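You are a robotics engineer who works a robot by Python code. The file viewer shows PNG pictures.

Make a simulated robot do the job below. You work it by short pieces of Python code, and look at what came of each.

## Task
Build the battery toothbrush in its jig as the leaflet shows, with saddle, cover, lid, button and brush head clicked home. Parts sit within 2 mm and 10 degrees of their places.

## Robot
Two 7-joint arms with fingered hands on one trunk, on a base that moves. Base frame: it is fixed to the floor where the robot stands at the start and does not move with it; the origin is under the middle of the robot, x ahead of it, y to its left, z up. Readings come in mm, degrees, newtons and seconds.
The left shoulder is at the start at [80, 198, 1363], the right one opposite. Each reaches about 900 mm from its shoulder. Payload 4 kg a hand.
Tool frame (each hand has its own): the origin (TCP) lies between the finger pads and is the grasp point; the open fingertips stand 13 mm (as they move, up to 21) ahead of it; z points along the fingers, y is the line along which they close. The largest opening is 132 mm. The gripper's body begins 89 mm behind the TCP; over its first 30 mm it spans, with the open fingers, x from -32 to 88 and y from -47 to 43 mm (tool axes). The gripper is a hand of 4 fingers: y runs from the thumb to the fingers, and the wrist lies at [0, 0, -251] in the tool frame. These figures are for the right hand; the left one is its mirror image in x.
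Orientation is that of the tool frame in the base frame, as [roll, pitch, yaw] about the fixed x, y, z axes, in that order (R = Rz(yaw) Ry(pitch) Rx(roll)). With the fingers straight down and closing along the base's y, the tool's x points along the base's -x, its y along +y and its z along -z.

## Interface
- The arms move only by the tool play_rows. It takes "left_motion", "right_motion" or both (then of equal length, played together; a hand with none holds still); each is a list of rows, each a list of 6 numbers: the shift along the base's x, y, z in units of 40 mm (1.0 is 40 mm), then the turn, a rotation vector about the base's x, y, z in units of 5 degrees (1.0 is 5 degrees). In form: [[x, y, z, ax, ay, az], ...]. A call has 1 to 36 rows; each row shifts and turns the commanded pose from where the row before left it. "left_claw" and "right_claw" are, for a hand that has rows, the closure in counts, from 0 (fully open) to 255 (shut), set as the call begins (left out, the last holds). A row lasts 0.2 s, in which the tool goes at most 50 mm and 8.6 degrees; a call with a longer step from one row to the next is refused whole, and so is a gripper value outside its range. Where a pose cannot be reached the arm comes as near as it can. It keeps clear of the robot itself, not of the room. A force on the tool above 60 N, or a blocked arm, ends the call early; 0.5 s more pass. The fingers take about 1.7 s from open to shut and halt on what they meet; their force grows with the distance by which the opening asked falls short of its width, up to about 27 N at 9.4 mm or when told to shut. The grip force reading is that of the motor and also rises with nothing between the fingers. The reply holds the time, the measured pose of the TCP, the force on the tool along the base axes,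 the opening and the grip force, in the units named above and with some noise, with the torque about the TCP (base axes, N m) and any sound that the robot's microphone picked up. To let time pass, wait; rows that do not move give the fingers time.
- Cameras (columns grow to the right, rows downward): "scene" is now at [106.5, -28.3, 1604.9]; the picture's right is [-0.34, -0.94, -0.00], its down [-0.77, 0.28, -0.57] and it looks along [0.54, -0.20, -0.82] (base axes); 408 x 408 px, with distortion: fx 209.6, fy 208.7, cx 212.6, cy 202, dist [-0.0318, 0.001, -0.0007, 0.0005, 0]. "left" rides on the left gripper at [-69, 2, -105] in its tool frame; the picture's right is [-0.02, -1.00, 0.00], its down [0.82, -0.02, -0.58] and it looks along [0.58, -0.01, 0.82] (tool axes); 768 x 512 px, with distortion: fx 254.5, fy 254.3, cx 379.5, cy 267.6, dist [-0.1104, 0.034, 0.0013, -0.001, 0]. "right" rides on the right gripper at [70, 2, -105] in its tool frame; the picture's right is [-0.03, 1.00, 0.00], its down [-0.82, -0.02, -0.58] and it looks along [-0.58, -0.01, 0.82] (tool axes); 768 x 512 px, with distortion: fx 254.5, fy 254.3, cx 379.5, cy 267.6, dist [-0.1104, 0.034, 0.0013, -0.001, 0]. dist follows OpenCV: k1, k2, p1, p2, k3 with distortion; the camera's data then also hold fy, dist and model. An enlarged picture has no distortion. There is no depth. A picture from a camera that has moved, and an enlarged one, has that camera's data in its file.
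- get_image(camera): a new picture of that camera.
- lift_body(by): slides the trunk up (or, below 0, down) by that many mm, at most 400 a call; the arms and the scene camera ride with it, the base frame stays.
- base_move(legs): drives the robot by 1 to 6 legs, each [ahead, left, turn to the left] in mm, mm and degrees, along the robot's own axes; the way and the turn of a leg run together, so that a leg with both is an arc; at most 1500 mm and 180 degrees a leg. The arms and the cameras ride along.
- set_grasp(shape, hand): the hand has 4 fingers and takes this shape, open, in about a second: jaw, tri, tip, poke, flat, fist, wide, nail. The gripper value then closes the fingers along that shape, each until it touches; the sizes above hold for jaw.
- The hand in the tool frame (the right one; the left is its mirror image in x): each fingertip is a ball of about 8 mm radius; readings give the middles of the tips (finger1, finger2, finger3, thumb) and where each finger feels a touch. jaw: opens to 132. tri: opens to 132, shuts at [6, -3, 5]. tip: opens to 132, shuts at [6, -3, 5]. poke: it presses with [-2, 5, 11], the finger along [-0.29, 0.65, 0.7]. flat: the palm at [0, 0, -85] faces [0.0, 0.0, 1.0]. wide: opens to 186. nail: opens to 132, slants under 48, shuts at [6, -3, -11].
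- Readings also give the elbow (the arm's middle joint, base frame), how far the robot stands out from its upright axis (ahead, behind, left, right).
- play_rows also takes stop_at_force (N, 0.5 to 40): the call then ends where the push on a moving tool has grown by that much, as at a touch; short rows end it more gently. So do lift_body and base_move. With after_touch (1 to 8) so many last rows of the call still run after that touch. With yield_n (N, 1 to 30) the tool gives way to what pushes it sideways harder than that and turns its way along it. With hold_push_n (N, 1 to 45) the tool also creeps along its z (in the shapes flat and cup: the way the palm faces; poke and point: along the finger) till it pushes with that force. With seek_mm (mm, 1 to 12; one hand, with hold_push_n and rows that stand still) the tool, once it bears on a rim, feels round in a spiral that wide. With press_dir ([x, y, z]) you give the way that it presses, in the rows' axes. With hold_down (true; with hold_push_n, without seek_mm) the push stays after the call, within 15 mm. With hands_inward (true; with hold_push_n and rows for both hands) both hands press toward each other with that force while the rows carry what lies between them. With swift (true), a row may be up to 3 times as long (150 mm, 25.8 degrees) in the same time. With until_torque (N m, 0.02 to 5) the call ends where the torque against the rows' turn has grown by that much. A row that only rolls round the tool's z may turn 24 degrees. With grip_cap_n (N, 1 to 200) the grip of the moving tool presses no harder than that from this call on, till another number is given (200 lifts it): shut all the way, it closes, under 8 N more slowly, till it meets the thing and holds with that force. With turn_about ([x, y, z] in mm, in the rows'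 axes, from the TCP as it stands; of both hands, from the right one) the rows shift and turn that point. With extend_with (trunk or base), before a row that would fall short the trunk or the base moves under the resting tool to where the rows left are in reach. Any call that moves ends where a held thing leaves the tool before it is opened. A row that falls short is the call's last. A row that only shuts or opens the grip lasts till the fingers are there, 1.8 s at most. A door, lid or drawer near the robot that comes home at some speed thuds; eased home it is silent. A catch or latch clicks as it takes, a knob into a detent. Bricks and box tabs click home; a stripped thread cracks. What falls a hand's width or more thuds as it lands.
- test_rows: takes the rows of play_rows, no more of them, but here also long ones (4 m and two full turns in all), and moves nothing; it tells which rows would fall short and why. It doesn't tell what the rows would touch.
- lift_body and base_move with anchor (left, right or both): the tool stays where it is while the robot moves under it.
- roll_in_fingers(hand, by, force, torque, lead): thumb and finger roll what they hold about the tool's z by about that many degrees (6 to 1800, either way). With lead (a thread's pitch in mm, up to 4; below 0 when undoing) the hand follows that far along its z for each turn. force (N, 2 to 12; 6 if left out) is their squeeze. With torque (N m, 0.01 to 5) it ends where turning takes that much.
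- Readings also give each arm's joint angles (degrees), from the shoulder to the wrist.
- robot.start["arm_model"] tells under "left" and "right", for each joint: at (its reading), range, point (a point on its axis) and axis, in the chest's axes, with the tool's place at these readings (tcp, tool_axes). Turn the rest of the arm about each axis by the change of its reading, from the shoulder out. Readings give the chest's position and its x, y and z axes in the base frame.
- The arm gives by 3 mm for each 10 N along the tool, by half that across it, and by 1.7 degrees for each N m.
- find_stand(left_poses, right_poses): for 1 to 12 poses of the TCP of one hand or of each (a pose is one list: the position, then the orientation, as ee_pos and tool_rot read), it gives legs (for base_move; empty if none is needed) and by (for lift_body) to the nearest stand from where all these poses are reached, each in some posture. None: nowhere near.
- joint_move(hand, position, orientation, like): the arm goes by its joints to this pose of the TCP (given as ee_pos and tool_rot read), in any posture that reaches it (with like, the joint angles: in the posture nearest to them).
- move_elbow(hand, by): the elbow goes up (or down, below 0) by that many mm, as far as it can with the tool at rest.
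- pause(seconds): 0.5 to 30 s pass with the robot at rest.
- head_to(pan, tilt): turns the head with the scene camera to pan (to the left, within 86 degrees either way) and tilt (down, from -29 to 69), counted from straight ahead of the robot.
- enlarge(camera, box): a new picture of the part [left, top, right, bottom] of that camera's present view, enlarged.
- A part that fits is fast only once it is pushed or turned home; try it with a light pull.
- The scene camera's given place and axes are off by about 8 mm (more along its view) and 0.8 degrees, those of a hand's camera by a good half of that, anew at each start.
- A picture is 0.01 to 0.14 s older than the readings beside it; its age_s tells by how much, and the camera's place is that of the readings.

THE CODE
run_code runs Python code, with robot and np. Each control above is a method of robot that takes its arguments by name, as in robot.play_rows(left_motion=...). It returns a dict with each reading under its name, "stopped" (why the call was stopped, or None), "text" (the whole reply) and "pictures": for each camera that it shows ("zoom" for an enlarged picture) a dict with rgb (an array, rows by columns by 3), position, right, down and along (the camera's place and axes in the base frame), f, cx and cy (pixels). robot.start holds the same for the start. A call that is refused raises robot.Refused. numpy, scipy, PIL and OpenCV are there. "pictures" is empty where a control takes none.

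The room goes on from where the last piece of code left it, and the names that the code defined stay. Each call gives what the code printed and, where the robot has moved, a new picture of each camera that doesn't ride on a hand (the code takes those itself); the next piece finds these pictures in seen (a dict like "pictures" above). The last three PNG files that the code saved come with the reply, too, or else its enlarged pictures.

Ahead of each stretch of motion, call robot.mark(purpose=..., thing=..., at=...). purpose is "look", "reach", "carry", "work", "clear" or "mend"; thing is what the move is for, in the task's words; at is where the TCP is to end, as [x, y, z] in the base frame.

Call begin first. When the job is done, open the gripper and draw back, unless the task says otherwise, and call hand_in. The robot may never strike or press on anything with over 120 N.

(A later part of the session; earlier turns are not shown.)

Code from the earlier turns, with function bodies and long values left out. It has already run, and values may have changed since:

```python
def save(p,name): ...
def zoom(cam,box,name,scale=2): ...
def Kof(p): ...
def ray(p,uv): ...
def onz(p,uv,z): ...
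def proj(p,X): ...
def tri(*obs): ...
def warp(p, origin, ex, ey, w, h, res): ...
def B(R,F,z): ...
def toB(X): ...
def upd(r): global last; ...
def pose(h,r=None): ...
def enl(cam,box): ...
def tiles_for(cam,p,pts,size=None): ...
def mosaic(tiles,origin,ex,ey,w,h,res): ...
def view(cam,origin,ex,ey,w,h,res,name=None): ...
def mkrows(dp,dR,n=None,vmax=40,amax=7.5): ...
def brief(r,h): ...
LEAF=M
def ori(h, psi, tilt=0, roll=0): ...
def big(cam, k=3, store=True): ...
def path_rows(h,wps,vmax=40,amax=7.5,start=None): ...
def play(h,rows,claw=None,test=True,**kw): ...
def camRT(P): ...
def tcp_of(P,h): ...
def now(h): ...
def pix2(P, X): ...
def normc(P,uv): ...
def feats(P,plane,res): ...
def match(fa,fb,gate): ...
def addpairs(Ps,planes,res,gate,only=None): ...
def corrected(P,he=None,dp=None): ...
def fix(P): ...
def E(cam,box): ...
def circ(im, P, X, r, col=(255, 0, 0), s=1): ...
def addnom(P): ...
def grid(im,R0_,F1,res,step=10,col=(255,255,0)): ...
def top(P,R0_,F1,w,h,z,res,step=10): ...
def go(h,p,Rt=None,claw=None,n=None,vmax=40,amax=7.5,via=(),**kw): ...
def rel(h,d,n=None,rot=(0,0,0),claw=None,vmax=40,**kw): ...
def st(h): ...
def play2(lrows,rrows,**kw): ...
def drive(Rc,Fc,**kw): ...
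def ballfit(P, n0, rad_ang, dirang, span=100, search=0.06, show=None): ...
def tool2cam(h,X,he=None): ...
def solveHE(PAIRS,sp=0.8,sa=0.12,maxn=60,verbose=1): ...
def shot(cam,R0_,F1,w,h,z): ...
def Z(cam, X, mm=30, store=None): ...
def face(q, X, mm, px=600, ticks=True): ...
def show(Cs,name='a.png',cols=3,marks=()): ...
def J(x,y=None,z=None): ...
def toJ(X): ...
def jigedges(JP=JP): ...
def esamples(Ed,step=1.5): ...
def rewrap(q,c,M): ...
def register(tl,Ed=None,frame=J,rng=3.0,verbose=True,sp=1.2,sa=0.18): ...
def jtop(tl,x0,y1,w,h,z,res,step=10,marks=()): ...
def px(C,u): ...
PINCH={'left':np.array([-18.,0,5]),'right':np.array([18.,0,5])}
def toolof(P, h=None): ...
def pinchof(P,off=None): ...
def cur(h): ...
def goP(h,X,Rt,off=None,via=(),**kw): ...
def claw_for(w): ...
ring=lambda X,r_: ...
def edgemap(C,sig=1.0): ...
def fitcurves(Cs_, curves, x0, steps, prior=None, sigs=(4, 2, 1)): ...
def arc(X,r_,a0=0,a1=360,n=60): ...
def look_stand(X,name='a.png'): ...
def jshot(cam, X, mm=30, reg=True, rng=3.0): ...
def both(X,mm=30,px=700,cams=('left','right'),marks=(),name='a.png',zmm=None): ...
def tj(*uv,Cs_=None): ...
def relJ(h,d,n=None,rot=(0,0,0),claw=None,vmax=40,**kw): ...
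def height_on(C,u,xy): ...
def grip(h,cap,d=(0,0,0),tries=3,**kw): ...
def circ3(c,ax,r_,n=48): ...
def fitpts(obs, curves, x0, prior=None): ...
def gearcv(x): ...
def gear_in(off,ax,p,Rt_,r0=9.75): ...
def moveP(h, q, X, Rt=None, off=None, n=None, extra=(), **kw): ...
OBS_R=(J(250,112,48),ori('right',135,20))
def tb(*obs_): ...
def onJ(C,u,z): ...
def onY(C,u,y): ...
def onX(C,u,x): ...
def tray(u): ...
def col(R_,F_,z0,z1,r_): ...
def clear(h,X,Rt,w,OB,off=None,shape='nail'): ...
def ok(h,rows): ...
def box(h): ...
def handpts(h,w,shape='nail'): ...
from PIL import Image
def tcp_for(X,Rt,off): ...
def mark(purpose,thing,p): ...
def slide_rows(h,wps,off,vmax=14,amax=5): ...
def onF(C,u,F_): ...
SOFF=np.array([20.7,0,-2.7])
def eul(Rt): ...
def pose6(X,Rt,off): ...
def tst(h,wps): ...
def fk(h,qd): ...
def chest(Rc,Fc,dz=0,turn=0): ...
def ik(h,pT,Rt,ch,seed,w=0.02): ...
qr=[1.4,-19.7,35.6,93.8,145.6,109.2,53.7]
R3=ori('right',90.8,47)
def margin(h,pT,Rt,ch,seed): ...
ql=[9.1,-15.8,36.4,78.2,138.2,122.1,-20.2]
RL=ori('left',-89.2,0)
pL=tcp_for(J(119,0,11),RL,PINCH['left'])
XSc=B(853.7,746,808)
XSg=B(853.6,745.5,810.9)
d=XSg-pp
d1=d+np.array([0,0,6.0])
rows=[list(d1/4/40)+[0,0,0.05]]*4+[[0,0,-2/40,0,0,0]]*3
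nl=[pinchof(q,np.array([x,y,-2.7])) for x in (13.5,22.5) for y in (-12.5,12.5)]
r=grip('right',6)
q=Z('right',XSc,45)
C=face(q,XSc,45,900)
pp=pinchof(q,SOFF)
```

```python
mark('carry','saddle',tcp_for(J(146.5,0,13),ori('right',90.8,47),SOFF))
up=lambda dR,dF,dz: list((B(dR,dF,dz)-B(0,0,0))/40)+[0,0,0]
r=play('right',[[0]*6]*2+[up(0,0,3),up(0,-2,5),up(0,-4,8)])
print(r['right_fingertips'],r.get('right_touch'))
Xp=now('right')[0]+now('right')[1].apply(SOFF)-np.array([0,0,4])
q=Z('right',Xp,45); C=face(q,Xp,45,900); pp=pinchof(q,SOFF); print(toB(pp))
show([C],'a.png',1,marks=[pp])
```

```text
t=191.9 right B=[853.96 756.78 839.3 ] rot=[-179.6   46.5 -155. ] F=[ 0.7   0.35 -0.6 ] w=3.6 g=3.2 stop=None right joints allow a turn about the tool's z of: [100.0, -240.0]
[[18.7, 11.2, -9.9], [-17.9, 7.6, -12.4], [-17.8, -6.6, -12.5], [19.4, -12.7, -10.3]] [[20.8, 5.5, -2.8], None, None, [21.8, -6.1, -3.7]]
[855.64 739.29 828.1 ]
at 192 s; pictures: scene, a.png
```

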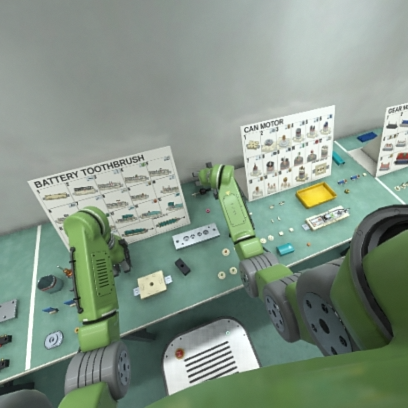

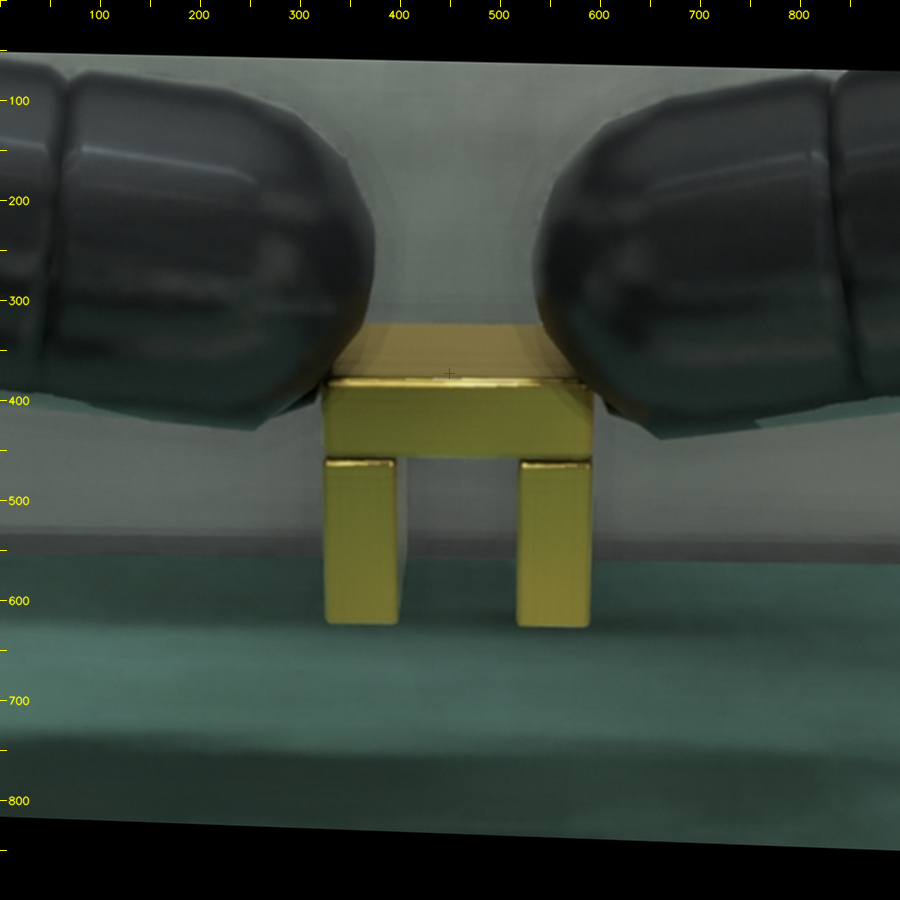

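```python
def handview(h,off,mm=30,px=600):
    p,Rr=now(h); X=p+Rr.apply(off)
    q=Z(h,X,mm)
    X=pinchof(q,np.array(off,float))
    return face(q,X,mm,px)
H0=handview('right',(23,0,0),24,700)
r=upd(robot.pause(seconds=3))
print(r['right_grip_force'],r['right_fingertips'],r.get('right_touch'))
H1=handview('right',(23,0,0),24,700)
show([H0,H1],'a.png',2)
```

```text
3.4 [[18.7, 11.2, -9.9], [-17.9, 7.6, -12.4], [-17.8, -6.6, -12.5], [19.4, -12.7, -10.3]] [[20.4, 5.9, -2.4], None, None, [22.3, -7.4, -3.8]]
at 195 s; pictures: scene, a.png
```

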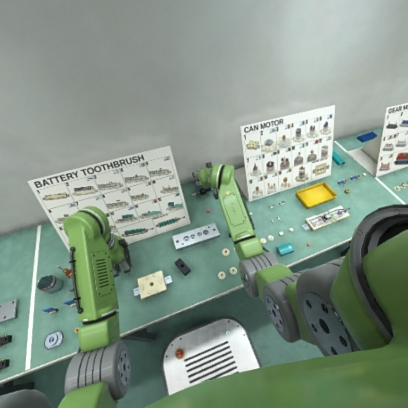

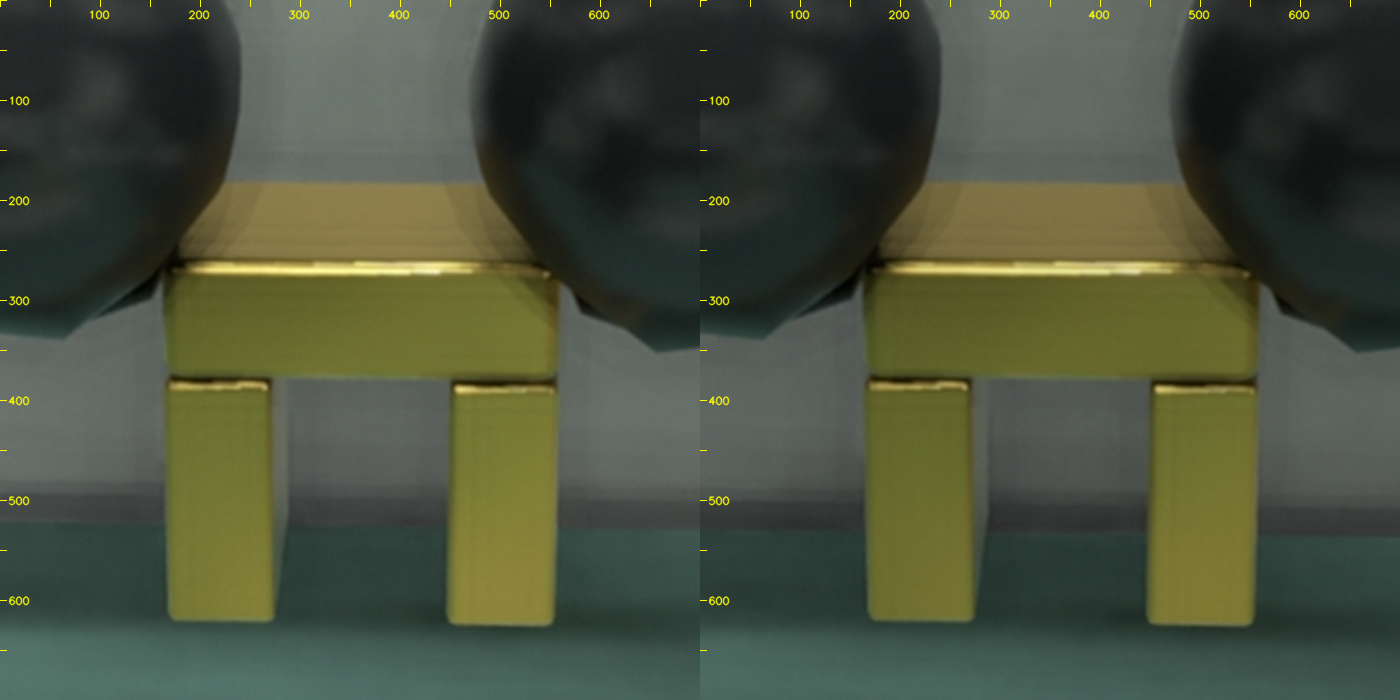

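```python
for Rc,Fc,dz in ((1060,-15,-50),(1080,0,-50),(1080,15,-50),(1100,15,-50),(1080,15,-30)):
    ch=chest(Rc,Fc+6,dz)
    print(Rc,Fc,dz,margin('right',pT:=tcp_for(J(146.5,0,13),R3,SOFF),R3,ch,qr),margin('right',tcp_for(J(146.5,0,45),R3,SOFF),R3,ch,qr),margin('right',OBS_R[0],OBS_R[1],ch,qr),margin('left',pL,RL,ch,ql))
print(toB(OBS_R[0]))
```

```text
1060 -15 -50 ([32, -12, 48, 56, 157, 155, -88], 0.0) ([32, -19, 65, 45, 157, 155, -88], 0.0) ([22, 28, 36, 27, 133, 142, -121], 0.0) ([-52, 35, 9, 50, 141, 117, 14], 0.0)
1080 0 -50 ([31, -16, 47, 63, 157, 155, -87], 0.0) ([31, -24, 65, 52, 157, 155, -87], 0.0) ([21, 19, 47, 26, 132, 143, -121], 0.0) ([-52, 28, 13, 58, 138, 123, 11], 0.0)
1080 15 -50 ([32, -21, 53, 61, 157, 155, -88], 0.0) ([32, -29, 70, 51, 156, 155, -88], 0.0) ([22, 14, 53, 25, 132, 144, -122], 0.0) ([-54, 25, 14, 60, 137, 124, 11], 0.0)
1100 15 -50 ([30, -19, 44, 71, 158, 156, -84], 0.0) ([30, -28, 63, 60, 158, 156, -85], 0.0) ([20, 11, 56, 25, 132, 144, -119], 0.0) ([-52, 21, 17, 64, 135, 127, 8], 0.0)
1080 15 -30 ([32, -15, 40, 68, 157, 155, -88], 0.0) ([32, -24, 60, 57, 157, 155, -88], 0.0) ([22, 15, 47, 29, 133, 141, -120], 0.0) ([-54, 26, 11, 59, 140, 119, 14], 0.0)
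[1405.71  517.48  861.3 ]
at 195 s; pictures: none, as the robot has not moved
```

```python
Ra=ori('right',0,42); Rb=ori('right',15,30); Rc_=ori('right',55,22)
W=[(tcp_for(B(853,715,848),Ra,SOFF),Ra),(tcp_for(B(855,630,858),Rb,SOFF),Rb),(tcp_for(B(870,520,850),Rc_,SOFF),Rc_)]
for p_,R_ in W: print(toB(p_),toB(p_+R_.apply((88,0,-89))))
rows=path_rows('right',W,vmax=28,amax=6)
r=play('right',rows)
print(r.get('right_touch'),r['right_joint angles'])
r=upd(robot.lift_body(by=58)); print(r['stopped'],r['chest position'])
st('left');st('right')
```

```text
[853.   732.19 859.84] [853.   607.24 867.1 ]
[850.01 648.62 866.01] [881.25 532.02 899.09]
[853.45 531.59 855.25] [947.6  465.67 904.8 ]
t=198.0 right B=[853.7  530.31 858.2 ] rot=[-180.    22.3 -101. ] F=[ 0.5   0.87 -0.2 ] w=2.9 g=3.2 stop=None right joints allow a turn about the tool's z of: [210.0, -150.0]
[[22.1, 6.0, -3.7], None, None, [20.7, -6.8, -2.7]] [15.4, -12.3, 39.3, 95.0, 143.0, 147.6, -30.0]
None [312.6, -560.3, 1312.7]
left TCP [474.09 493.31 879.11] psi,tilt,roll [-88.28   0.09  -0.11]
right TCP [853.41 531.33 914.74] psi,tilt,roll [55.08 22.26 -0.06]
at 199 s; pictures: scene
```

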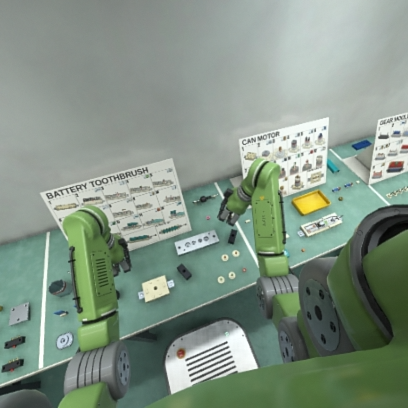

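```python
mark('carry','link',tcp_for(J(119,0,11),RL,PINCH['left']))
r=drive(1080,0)
st('left');st('right')
print(r.get('left_touch'),r.get('right_touch'),r['robot x, y, heading'])
HL=handview('left',(-18,0,-5),40,700); HR=handview('right',(23,0,0),24,700)
show([HL,HR],'a.png',2)
```

```text
base [1074.51    1.76    0.  ] -0.5686166687992902 None
left TCP [914.86 438.55 879.93] psi,tilt,roll [-88.64  -0.14  -0.14]
right TCP [1296.68  473.48  913.07] psi,tilt,roll [54.84 22.33  0.04]
[[-18.6, 0.7, -4.5], None, None, [-18.9, -3.1, -4.4]] [[21.7, 5.9, -3.4], None, None, [21.0, -6.9, -3.0]] [436.4, -981.9, 23.3]
at 202 s; pictures: scene, a.png
```

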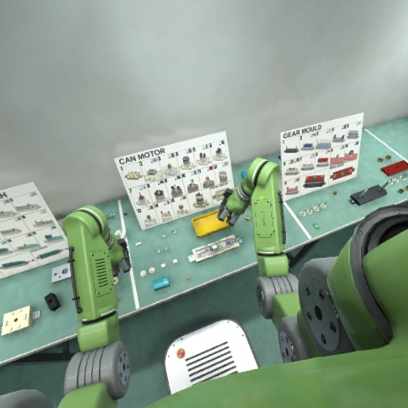

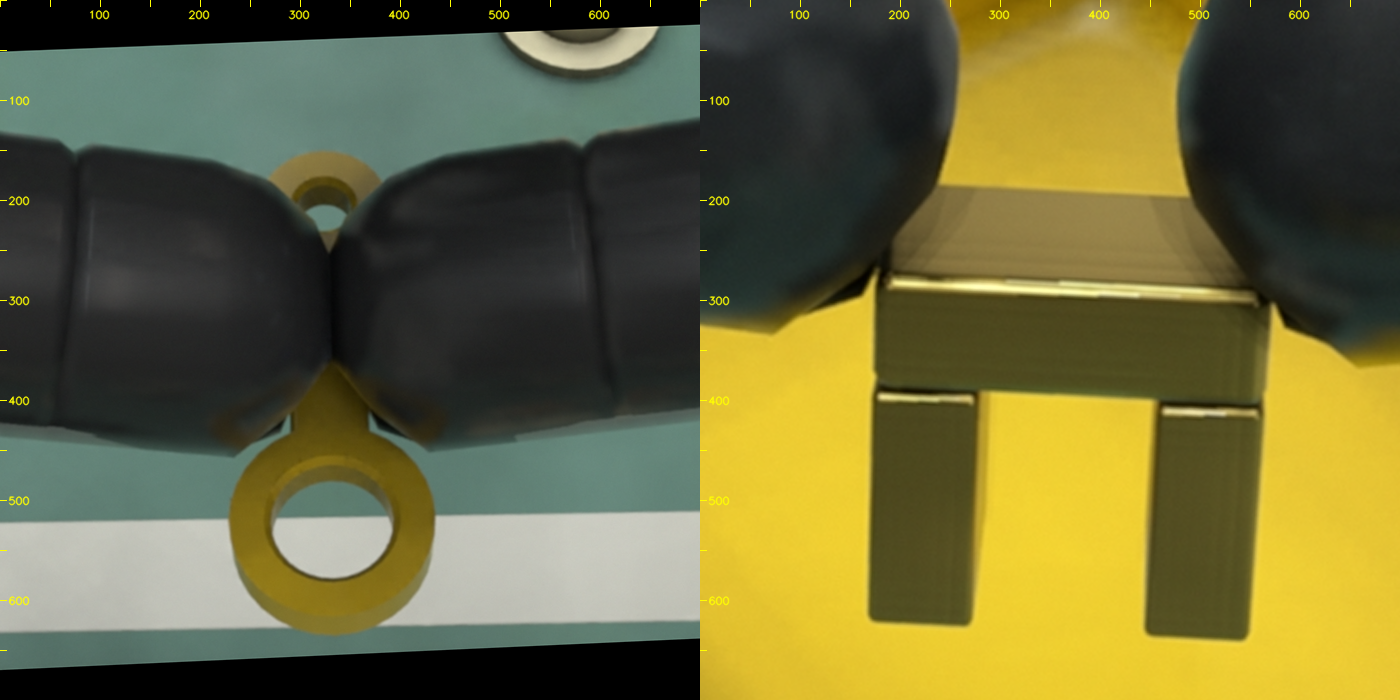

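```python
RL=ori('left',-89.2+0.0,0)
LOFF=np.array([-18,-0.9,-2.7])
WL=[(tcp_for(J(110,0,55),RL,LOFF),RL),(tcp_for(J(119.4,-0.2,25),RL,LOFF),RL)]
lrows=list(path_rows('left',WL,vmax=35))
rrows=list(path_rows('right',[OBS_R],vmax=14,amax=6.5))
print(len(lrows),len(rrows))
def pad(a,b):
    n=max(len(a),len(b)); return [list(x) for x in a]+[[0]*6]*(n-len(a)),[list(x) for x in b]+[[0]*6]*(n-len(b))
lrows,rrows=pad(lrows,rrows)
r=play2(lrows,rrows)
T,Cs=both((119,0,17),45,800)
HR=handview('right',(23,0,0),24,700); show([HR],'b.png',1)
```

```text
12 13
t=204.9 left B=[1293.01  403.39  836.1 ] rot=[-179.9   -0.1  -65.2] F=[-0.78 -0.53 -0.2 ] w=0.1 g=6.1 stop=None left joints allow a turn about the tool's z of: [190.0, -160.0] | right joints allow a turn about the tool's z of: [300.0, -60.0]
t=204.9 right B=[1403.38  516.4   861.7 ] rot=[-179.9   20.2  -21. ] F=[0.93 0.13 0.4 ] w=2.5 g=2.5 stop=None left joints allow a turn about the tool's z of: [190.0, -160.0] | right joints allow a turn about the tool's z of: [300.0, -60.0]
left reg [-0.77 -0.06  0.49] [-0.01  0.02 -0.03] score 0.33 cam [ 67.38   1.22 119.97]
right reg [0.87 0.54 0.28] [-0.   -0.09 -0.1 ] score 0.32 cam [319.08 184.2  125.6 ]
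at 205 s; pictures: scene, a.png, b.png
```

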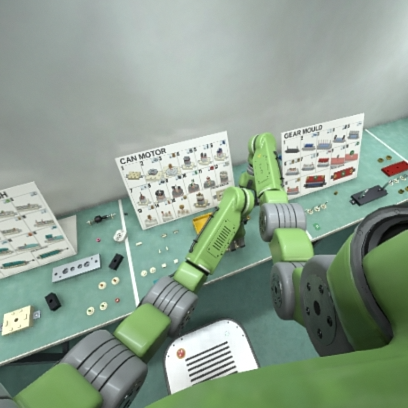

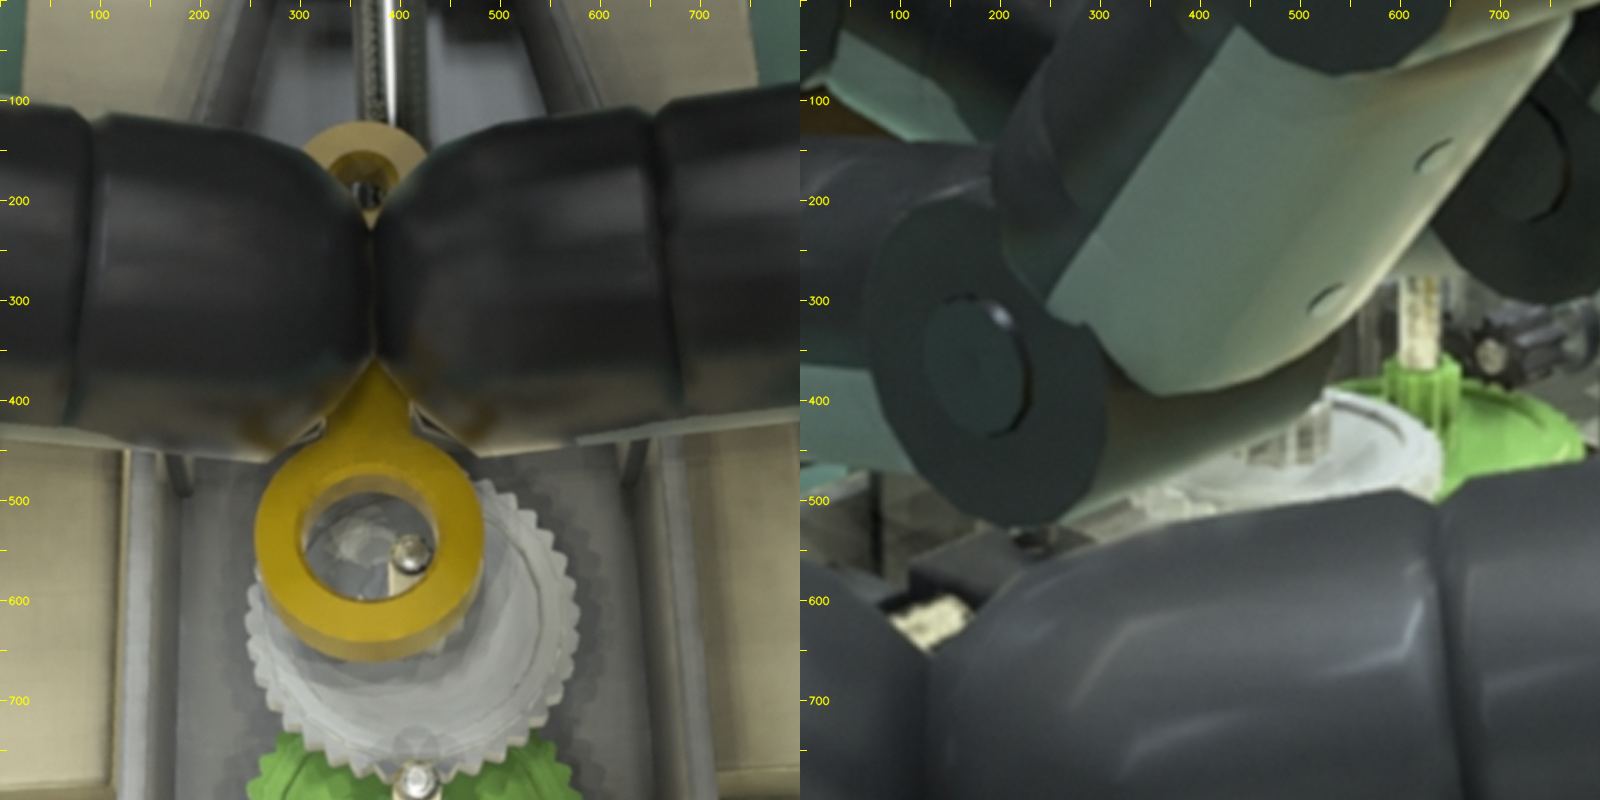

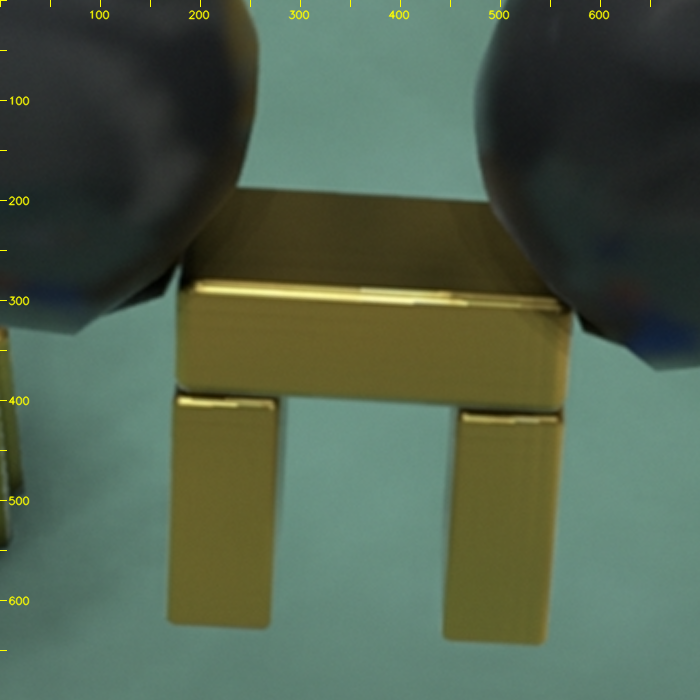

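```python
CL=Cs[0]; TL=T[0] if isinstance(T,(list,tuple)) else T['left']
print(type(T))
ztop=toJ(pinchof(TL,np.array([-18,0,-5.2])))[2]; print('ztop',ztop,toJ(pinchof(TL,LOFF)))
print('big',onJ(CL,(370,536),ztop),'edges',onJ(CL,(255,536),ztop),onJ(CL,(485,536),ztop))
print('small',onJ(CL,(364,180),ztop),onJ(CL,(364,121),ztop))
print('pin2',onJ(CL,(408,553),20),'pin1',onJ(CL,(417,778),20),'disc',onJ(CL,(412,632),10.9))
print('rod',onJ(CL,(392,50),7.6))
```

```text
<class 'list'>
Traceback (most recent call last):
  File "code154", line 4, in <module>
    ztop=toJ(pinchof(TL,np.array([-18,0,-5.2])))[2]; print('ztop',ztop,toJ(pinchof(TL,LOFF)))
             ~~~~~~~^^^^^^^^^^^^^^^^^^^^^^^^^^^
  File "code38", line 9, in pinchof
    p,Rt=toolof(P);return p+Rt.apply(PINCH[P['cam']] if off is None else off)
         ~~~~~~^^^
  File "code38", line 5, in toolof
    P=fix(P);h=h or P['cam'];c,Rc=camRT(P);he=HE[h]
  File "code18", line 5, in fix
    if P.get('fixed'): return P
       ^^^^^
AttributeError: 'list' object has no attribute 'get'
at 205 s; pictures: none, as the robot has not moved
```

```python
print([type(x) for x in T], [len(x) for x in T], [[k for k in y.keys()] for y in T[0]][:1])
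TL=T[0][0]
ztop=toJ(pinchof(TL,np.array([-18,0,-5.2])))[2]; print('ztop',ztop,toJ(pinchof(TL,LOFF)), toJ(TL['position']), toJ(CL['position']))
print('big',onJ(CL,(370,536),ztop),'edges',onJ(CL,(255,536),ztop),onJ(CL,(485,536),ztop))
print('small',onJ(CL,(364,180),ztop),onJ(CL,(364,121),ztop))
print('pin2',onJ(CL,(408,553),20),'pin1',onJ(CL,(417,778),20),'disc',onJ(CL,(412,632),10.9))
print('rod',onJ(CL,(392,50),7.6))
```

```text
[<class 'list'>, <class 'list'>] [4, 2] [['position', 'right', 'down', 'along', 'f', 'cx', 'cy', 'age_s', 'rgb', 'cam', 't', 'fixed']]
ztop 27.86227850581657 [116.97   1.12  25.36] [ 67.38   1.22 119.97] [ 67.38   1.22 119.97]
big [106.16   1.74  27.86] edges [106.29   7.34  27.86] [106.02  -3.86  27.86]
small [126.65   1.71  27.86] [130.42   1.65  27.86]
pin2 [108.45  -0.2   20.  ] pin1 [96.32 -0.34 20.  ] disc [107.38  -0.43  10.9 ]
rod [149.96  -0.23   7.6 ]
at 205 s; pictures: none, as the robot has not moved
```

```python
dJ=lambda x,y,z: J(x,y,z)-J(0,0,0)
rw=lambda d,rot=(0,0,0): list(np.asarray(d)/40)+list(np.asarray(rot,float)/5)
r=play('left',[rw(dJ(2.25,-1.9,-2.0)),rw(dJ(0,0,-3)),rw(dJ(0,0,-1.8))])
T,Cs=both((118,0,19),36,900,cams=('left',))
CL=Cs[0];TL=T[0][0]
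ztop=toJ(pinchof(TL,np.array([-18,0,-5.2])))[2]; print('ztop',ztop,toJ(pinchof(TL,LOFF)))
print(r.get('right_touch'),r['right_grip_force'],r['right_width'])
```

```text
t=206.0 left B=[1294.79  401.73  829.2 ] rot=[-179.9   -0.1  -65.2] F=[ 1.04 -0.13 -0.3 ] w=0.1 g=5.8 stop=None left joints allow a turn about the tool's z of: [190.0, -160.0]
left reg [-1.03  0.52  1.44] [-0.04 -0.1   0.09] score 0.31 cam [ 68.82  -0.51 113.63]
ztop 21.70100390142796 [118.77  -0.63  19.2 ]
[[22.0, 6.1, -3.1], None, None, [20.6, -7.4, -2.5]] 2.8 2.7
at 206 s; pictures: scene, a.png
```

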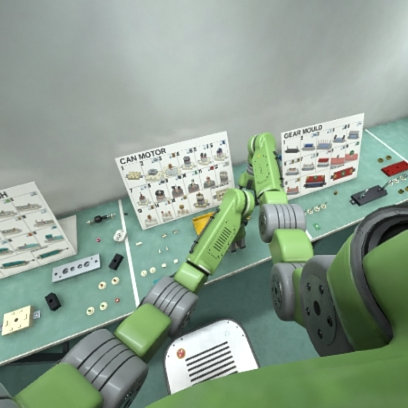

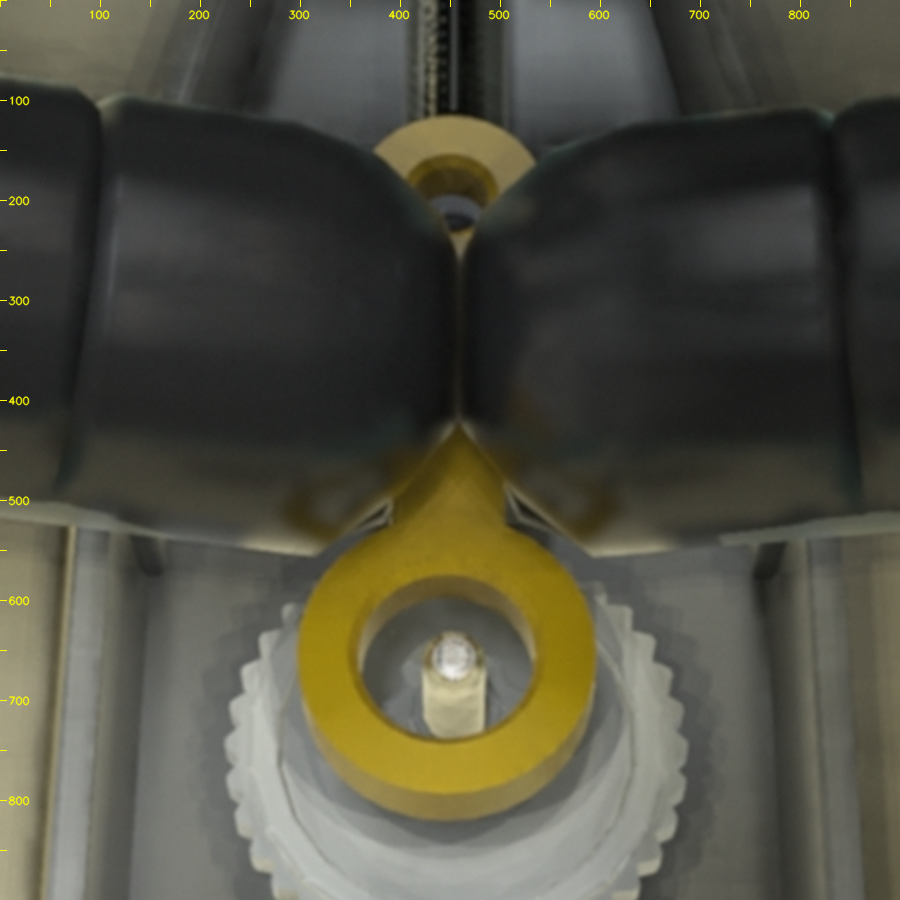

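```python
print('big',onJ(CL,(447,652),ztop),'edges',onJ(CL,(297,655),ztop),onJ(CL,(597,655),ztop),onJ(CL,(447,793),ztop),onJ(CL,(447,577),ztop))
print('small',onJ(CL,(453,194),ztop),onJ(CL,(453,115),ztop),onJ(CL,(453,154),ztop),onJ(CL,(453,235),ztop))
print('pin2',onJ(CL,(453,655),20),'disc',onJ(CL,(225,745),10.9),onJ(CL,(688,745),10.9))
print('rod',onJ(CL,(458,50),7.6))
T2,Cs2=both((128,0,19),12,800,cams=('left',))
```

```text
big [108.06  -0.01  21.7 ] edges [107.88   5.59  21.7 ] [108.    -5.62  21.7 ] [102.5   -0.07  21.7 ] [111.15   0.02  21.7 ]
small [128.37  -0.03  21.7 ] [132.27   0.    21.7 ] [130.33  -0.02  21.7 ] [126.4   -0.05  21.7 ]
pin2 [108.67  -0.23  20.  ] disc [108.44   9.12  10.9 ] [108.64  -9.89  10.9 ]
rod [145.81  -0.12   7.6 ]
left reg [-1.04  0.58  1.19] [-0.07 -0.16  0.04] score 0.31 cam [ 68.81  -0.46 113.38]
at 206 s; pictures: a.png
```

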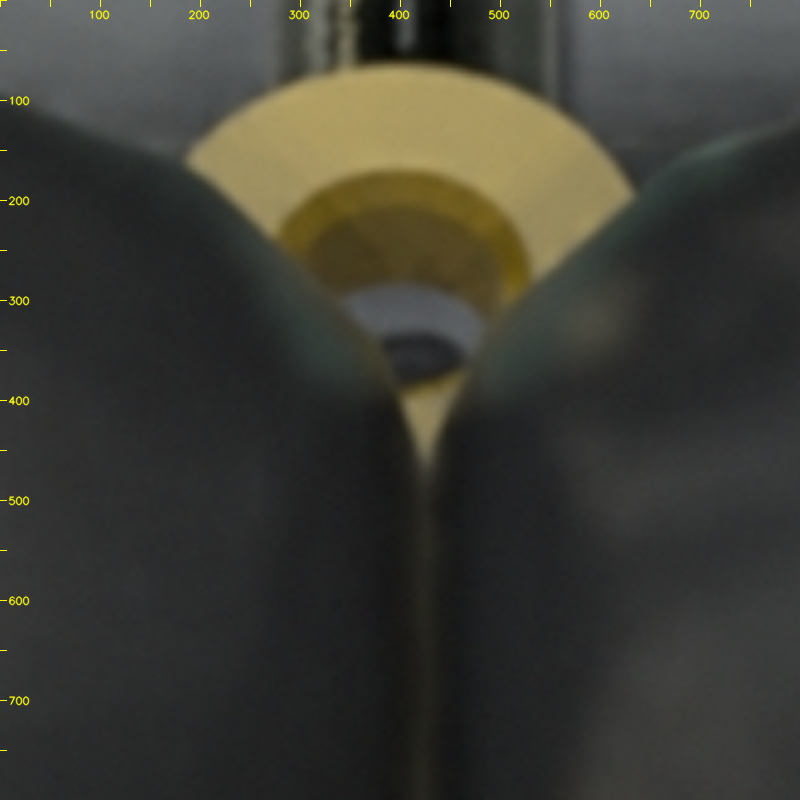

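```python
print('peg far edge',onJ(Cs2[0],(420,332),17.3))
rows=[rw(dJ(0.7,-0.25,-0.6))]+[rw(dJ(0,0,-1.0))]*8
r=play('left',rows,stop_at_force=3)
T,Cs=both((118,0,13),36,900,cams=('left',))
CL=Cs[0];TL=T[0][0]
ztop=toJ(pinchof(TL,np.array([-18,0,-5.2])))[2]; print('ztop',ztop,toJ(pinchof(TL,LOFF)),r.get('left_touch'))
```

```text
peg far edge [130.29  -0.3   17.3 ]
t=208.6 left B=[1296.32  399.74  821.3 ] rot=[-179.9   -0.1  -65.2] F=[-0.6  -0.61 -0.1 ] w=0.1 g=6.7 stop=stopped in row 9 (left hand): the force on the tool changed by as much as was asked; the commanded pose now lies on the row's line, as far along as the tool got left joints allow a turn about the tool's z of: [190.0, -160.0] | stopped in row 9 (left hand): the force on the tool changed by as much as was asked; the commanded pose now lies on the row's line, as far along as the tool got
left reg [-1.17  0.25  1.57] [ 0.04 -0.21 -0.05] score 0.26 cam [ 70.17  -1.35 106.56]
ztop 14.69979408662153 [120.24  -1.26  12.2 ] [[-17.7, 0.7, -4.4], None, None, [-19.3, -4.8, -3.9]]
at 209 s; pictures: scene, a.png
```

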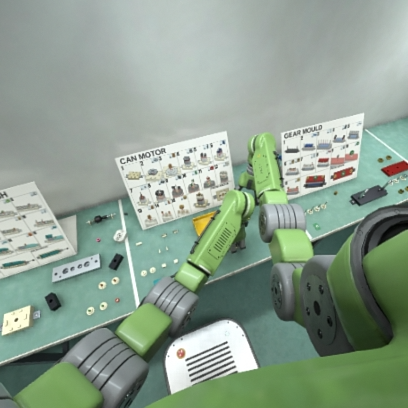

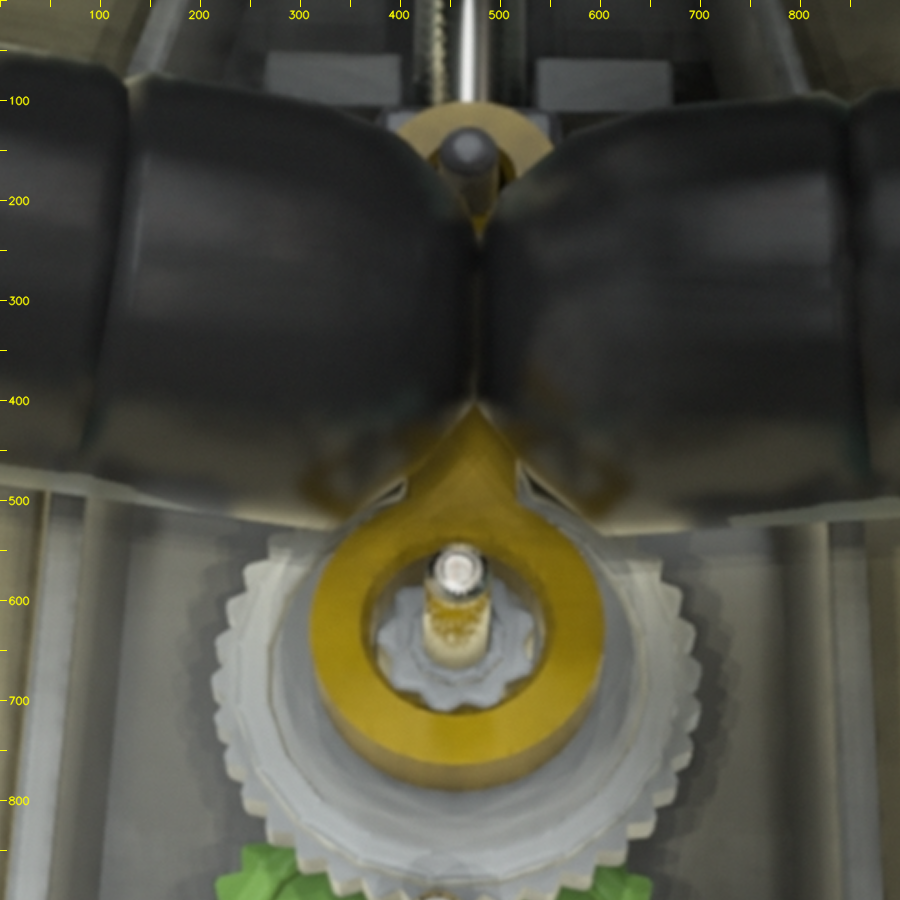

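```python
mark('clear','link',tcp_for(J(119,0,30),RL,LOFF))
r=play('left',[[0]*6,[0]*6,rw(dJ(0,0,0.5))],claw=claw_for(5.5),grip_cap_n=200)
print(r['left_fingertips'],r.get('left_touch'))
r=play('left',[rw(dJ(0,0,3)),rw(dJ(0,0,6)),rw(dJ(-3,0,7))])
T,Cs=both((118,0,12),40,800)
```

```text
t=210.4 left B=[1294.97  399.9   821.4 ] rot=[-179.9   -0.1  -65.2] F=[-0.04 -0.09  1.2 ] w=6.0 g=0.1 stop=None left joints allow a turn about the tool's z of: [190.0, -160.0]
[[-18.6, 10.8, -11.0], [18.9, 9.8, -10.6], [17.5, -9.7, -12.1], [-18.4, -10.9, -10.8]] [[-17.9, 10.9, -3.1], None, None, None]
t=211.5 left B=[1292.91  399.94  836.3 ] rot=[-179.9   -0.2  -65.2] F=[ 0.09 -0.04  0.  ] w=6.3 g=0.2 stop=None left joints allow a turn about the tool's z of: [190.0, -160.0]
left reg [-1.46  0.53  1.2 ] [0.01 0.03 0.08] score 0.32 cam [ 66.7   -2.25 121.89]
right reg [ 0.19 -0.26 -0.4 ] [ 0.09  0.02 -0.09] score 0.3 cam [318.44 183.72 124.91]
at 211 s; pictures: scene, a.png
```

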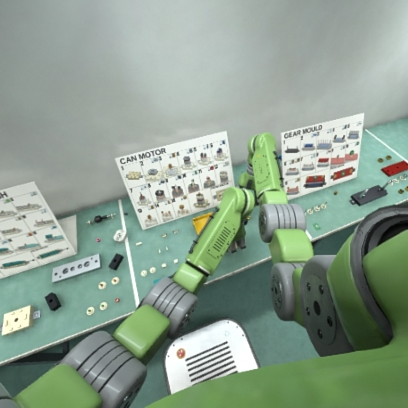

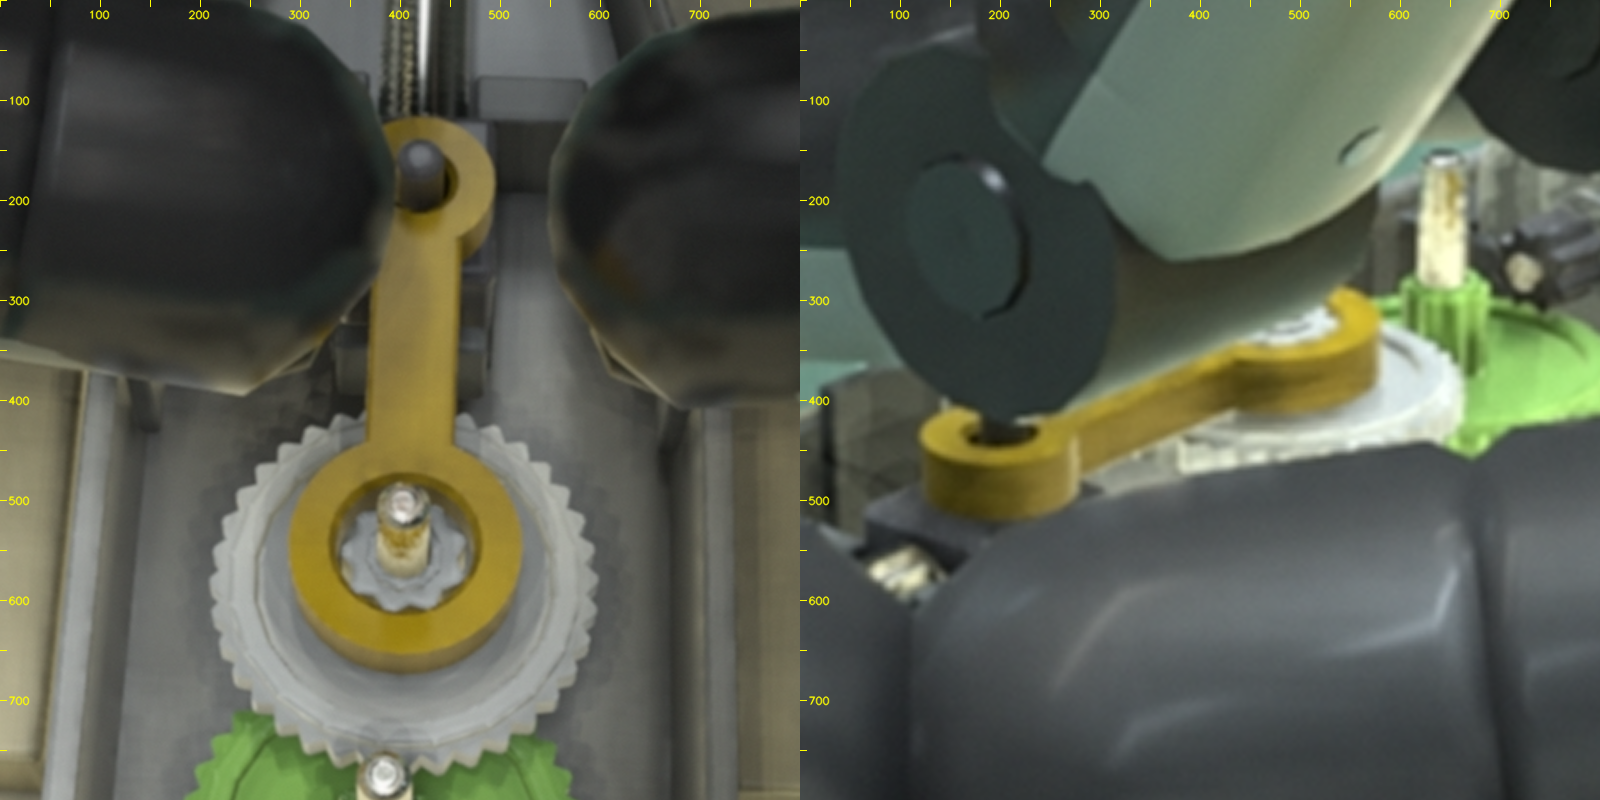

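```python
print(tj((424,180),(197,433)),tj((405,545),(495,320)))
print(LEAF.shape)
Image.fromarray(LEAF).resize((LEAF.shape[1]*2//3,LEAF.shape[0]*2//3)).save('leaf.png')
T2,Cs2=both((147,0,5),40,800,cams=('left',),name='b.png')
```

```text
(array([130.33,  -1.23,  13.44]), [0.64, 0.64]) (array([109.7 ,  -0.77,  13.58]), [0.18, 0.18])
(2240, 3440, 3)
left reg [-1.46  0.62  1.13] [-0.03  0.02  0.05] score 0.31 cam [ 66.7   -2.17 121.83]
at 211 s; pictures: b.png
```

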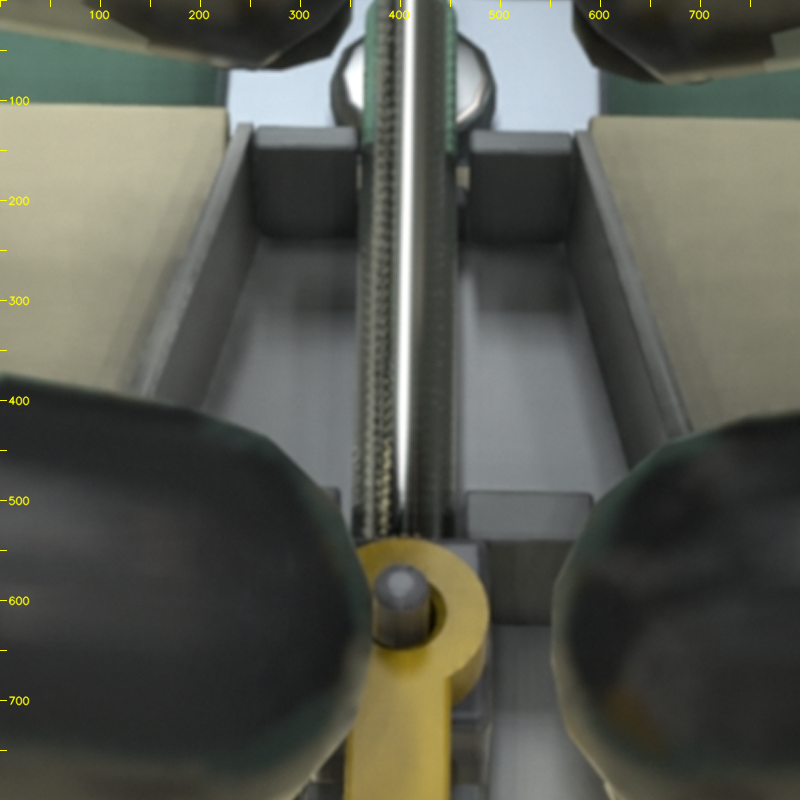

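```python
Image.fromarray(LEAF).resize((1720,1120)).save('leaf.png')
```

```text
at 211 s; pictures: leaf.png
```

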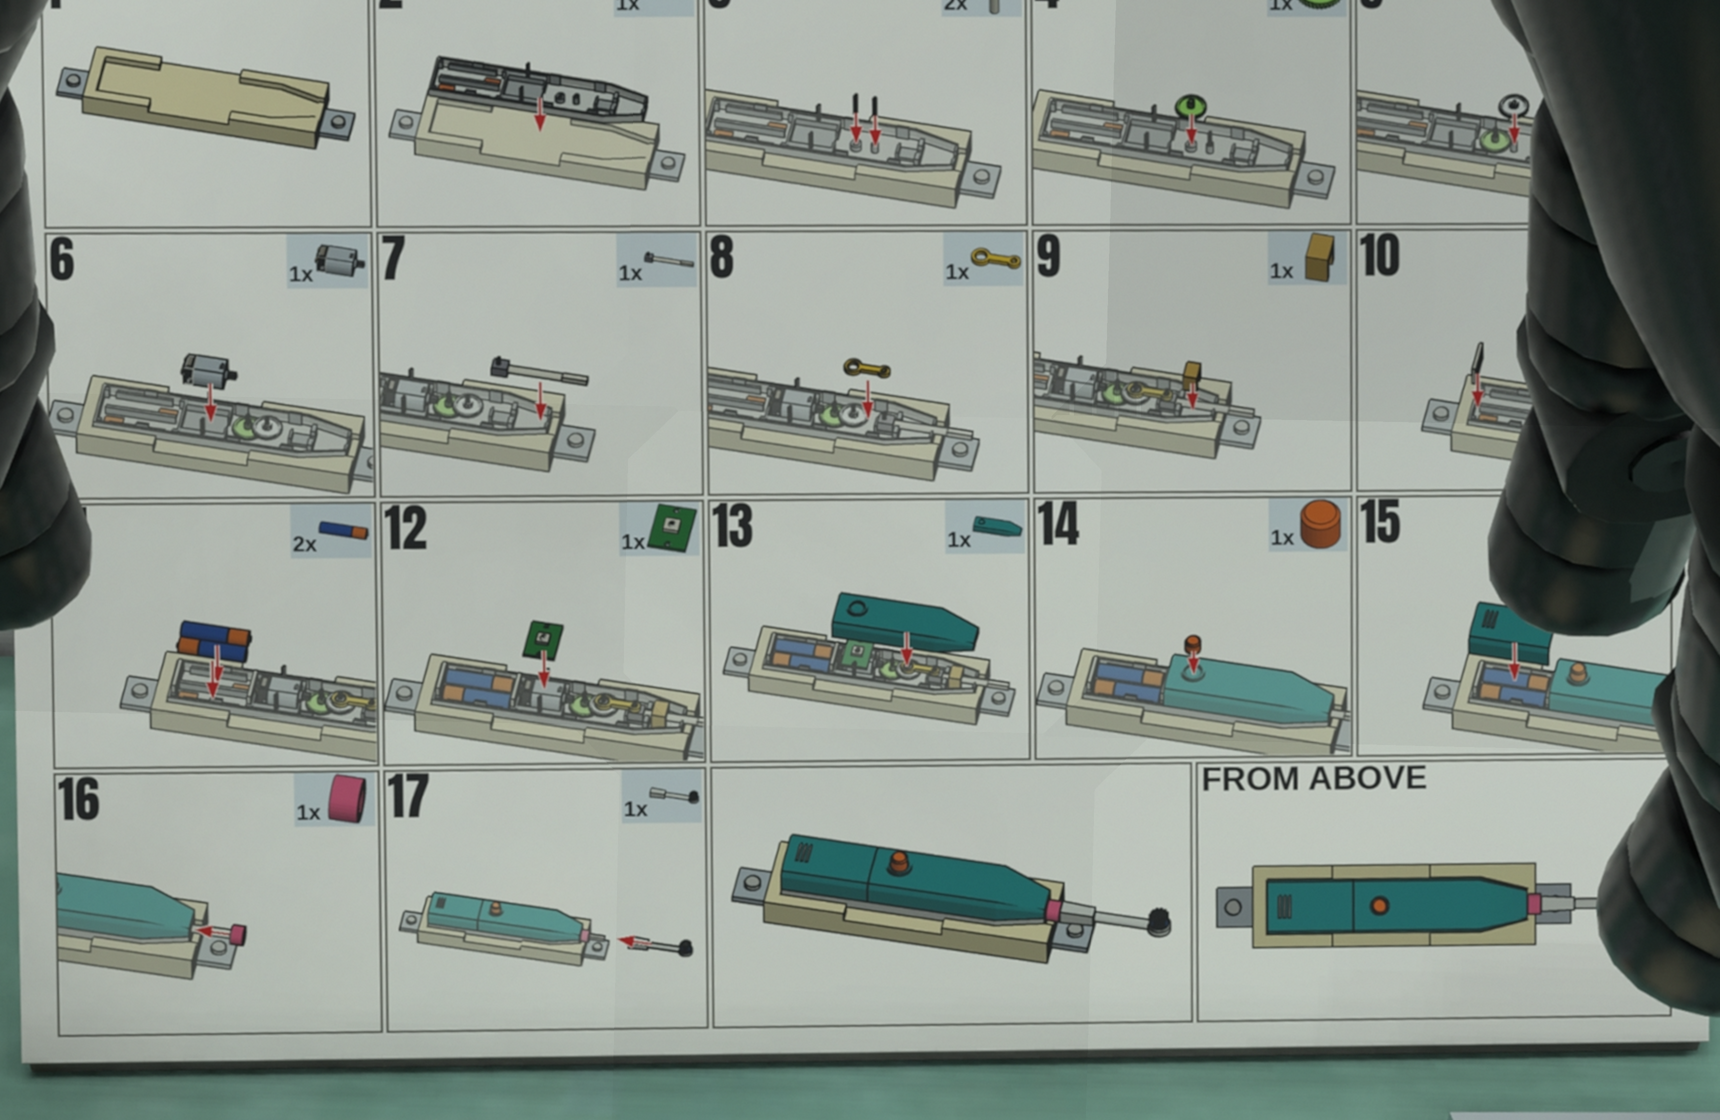

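```python
import cv2
def crop(box,k,name):
    x0,y0,x1,y1=box
    im=cv2.resize(LEAF[y0:y1,x0:x1],None,fx=k,fy=k,interpolation=cv2.INTER_CUBIC).copy()
    for x in range((x0//20+1)*20,x1,20):
        cv2.line(im,(int((x-x0+.5)*k),0),(int((x-x0+.5)*k),8),(255,0,0),1); cv2.putText(im,str(x),(int((x-x0)*k)-18,22),0,0.4,(255,0,0),1)
    for y in range((y0//20+1)*20,y1,20):
        cv2.line(im,(0,int((y-y0+.5)*k)),(8,int((y-y0+.5)*k)),(255,0,0),1); cv2.putText(im,str(y),(10,int((y-y0)*k)+4),0,0.4,(255,0,0),1)
    Image.fromarray(im).save(name)
crop((2160,700,2540,930),4,'l9.png')
crop((1060,1310,1420,1530),4,'l12.png')
crop((1660,1260,2040,1460),4,'l13.png')
```

```text
at 211 s; pictures: l9.png, l12.png, l13.png
```

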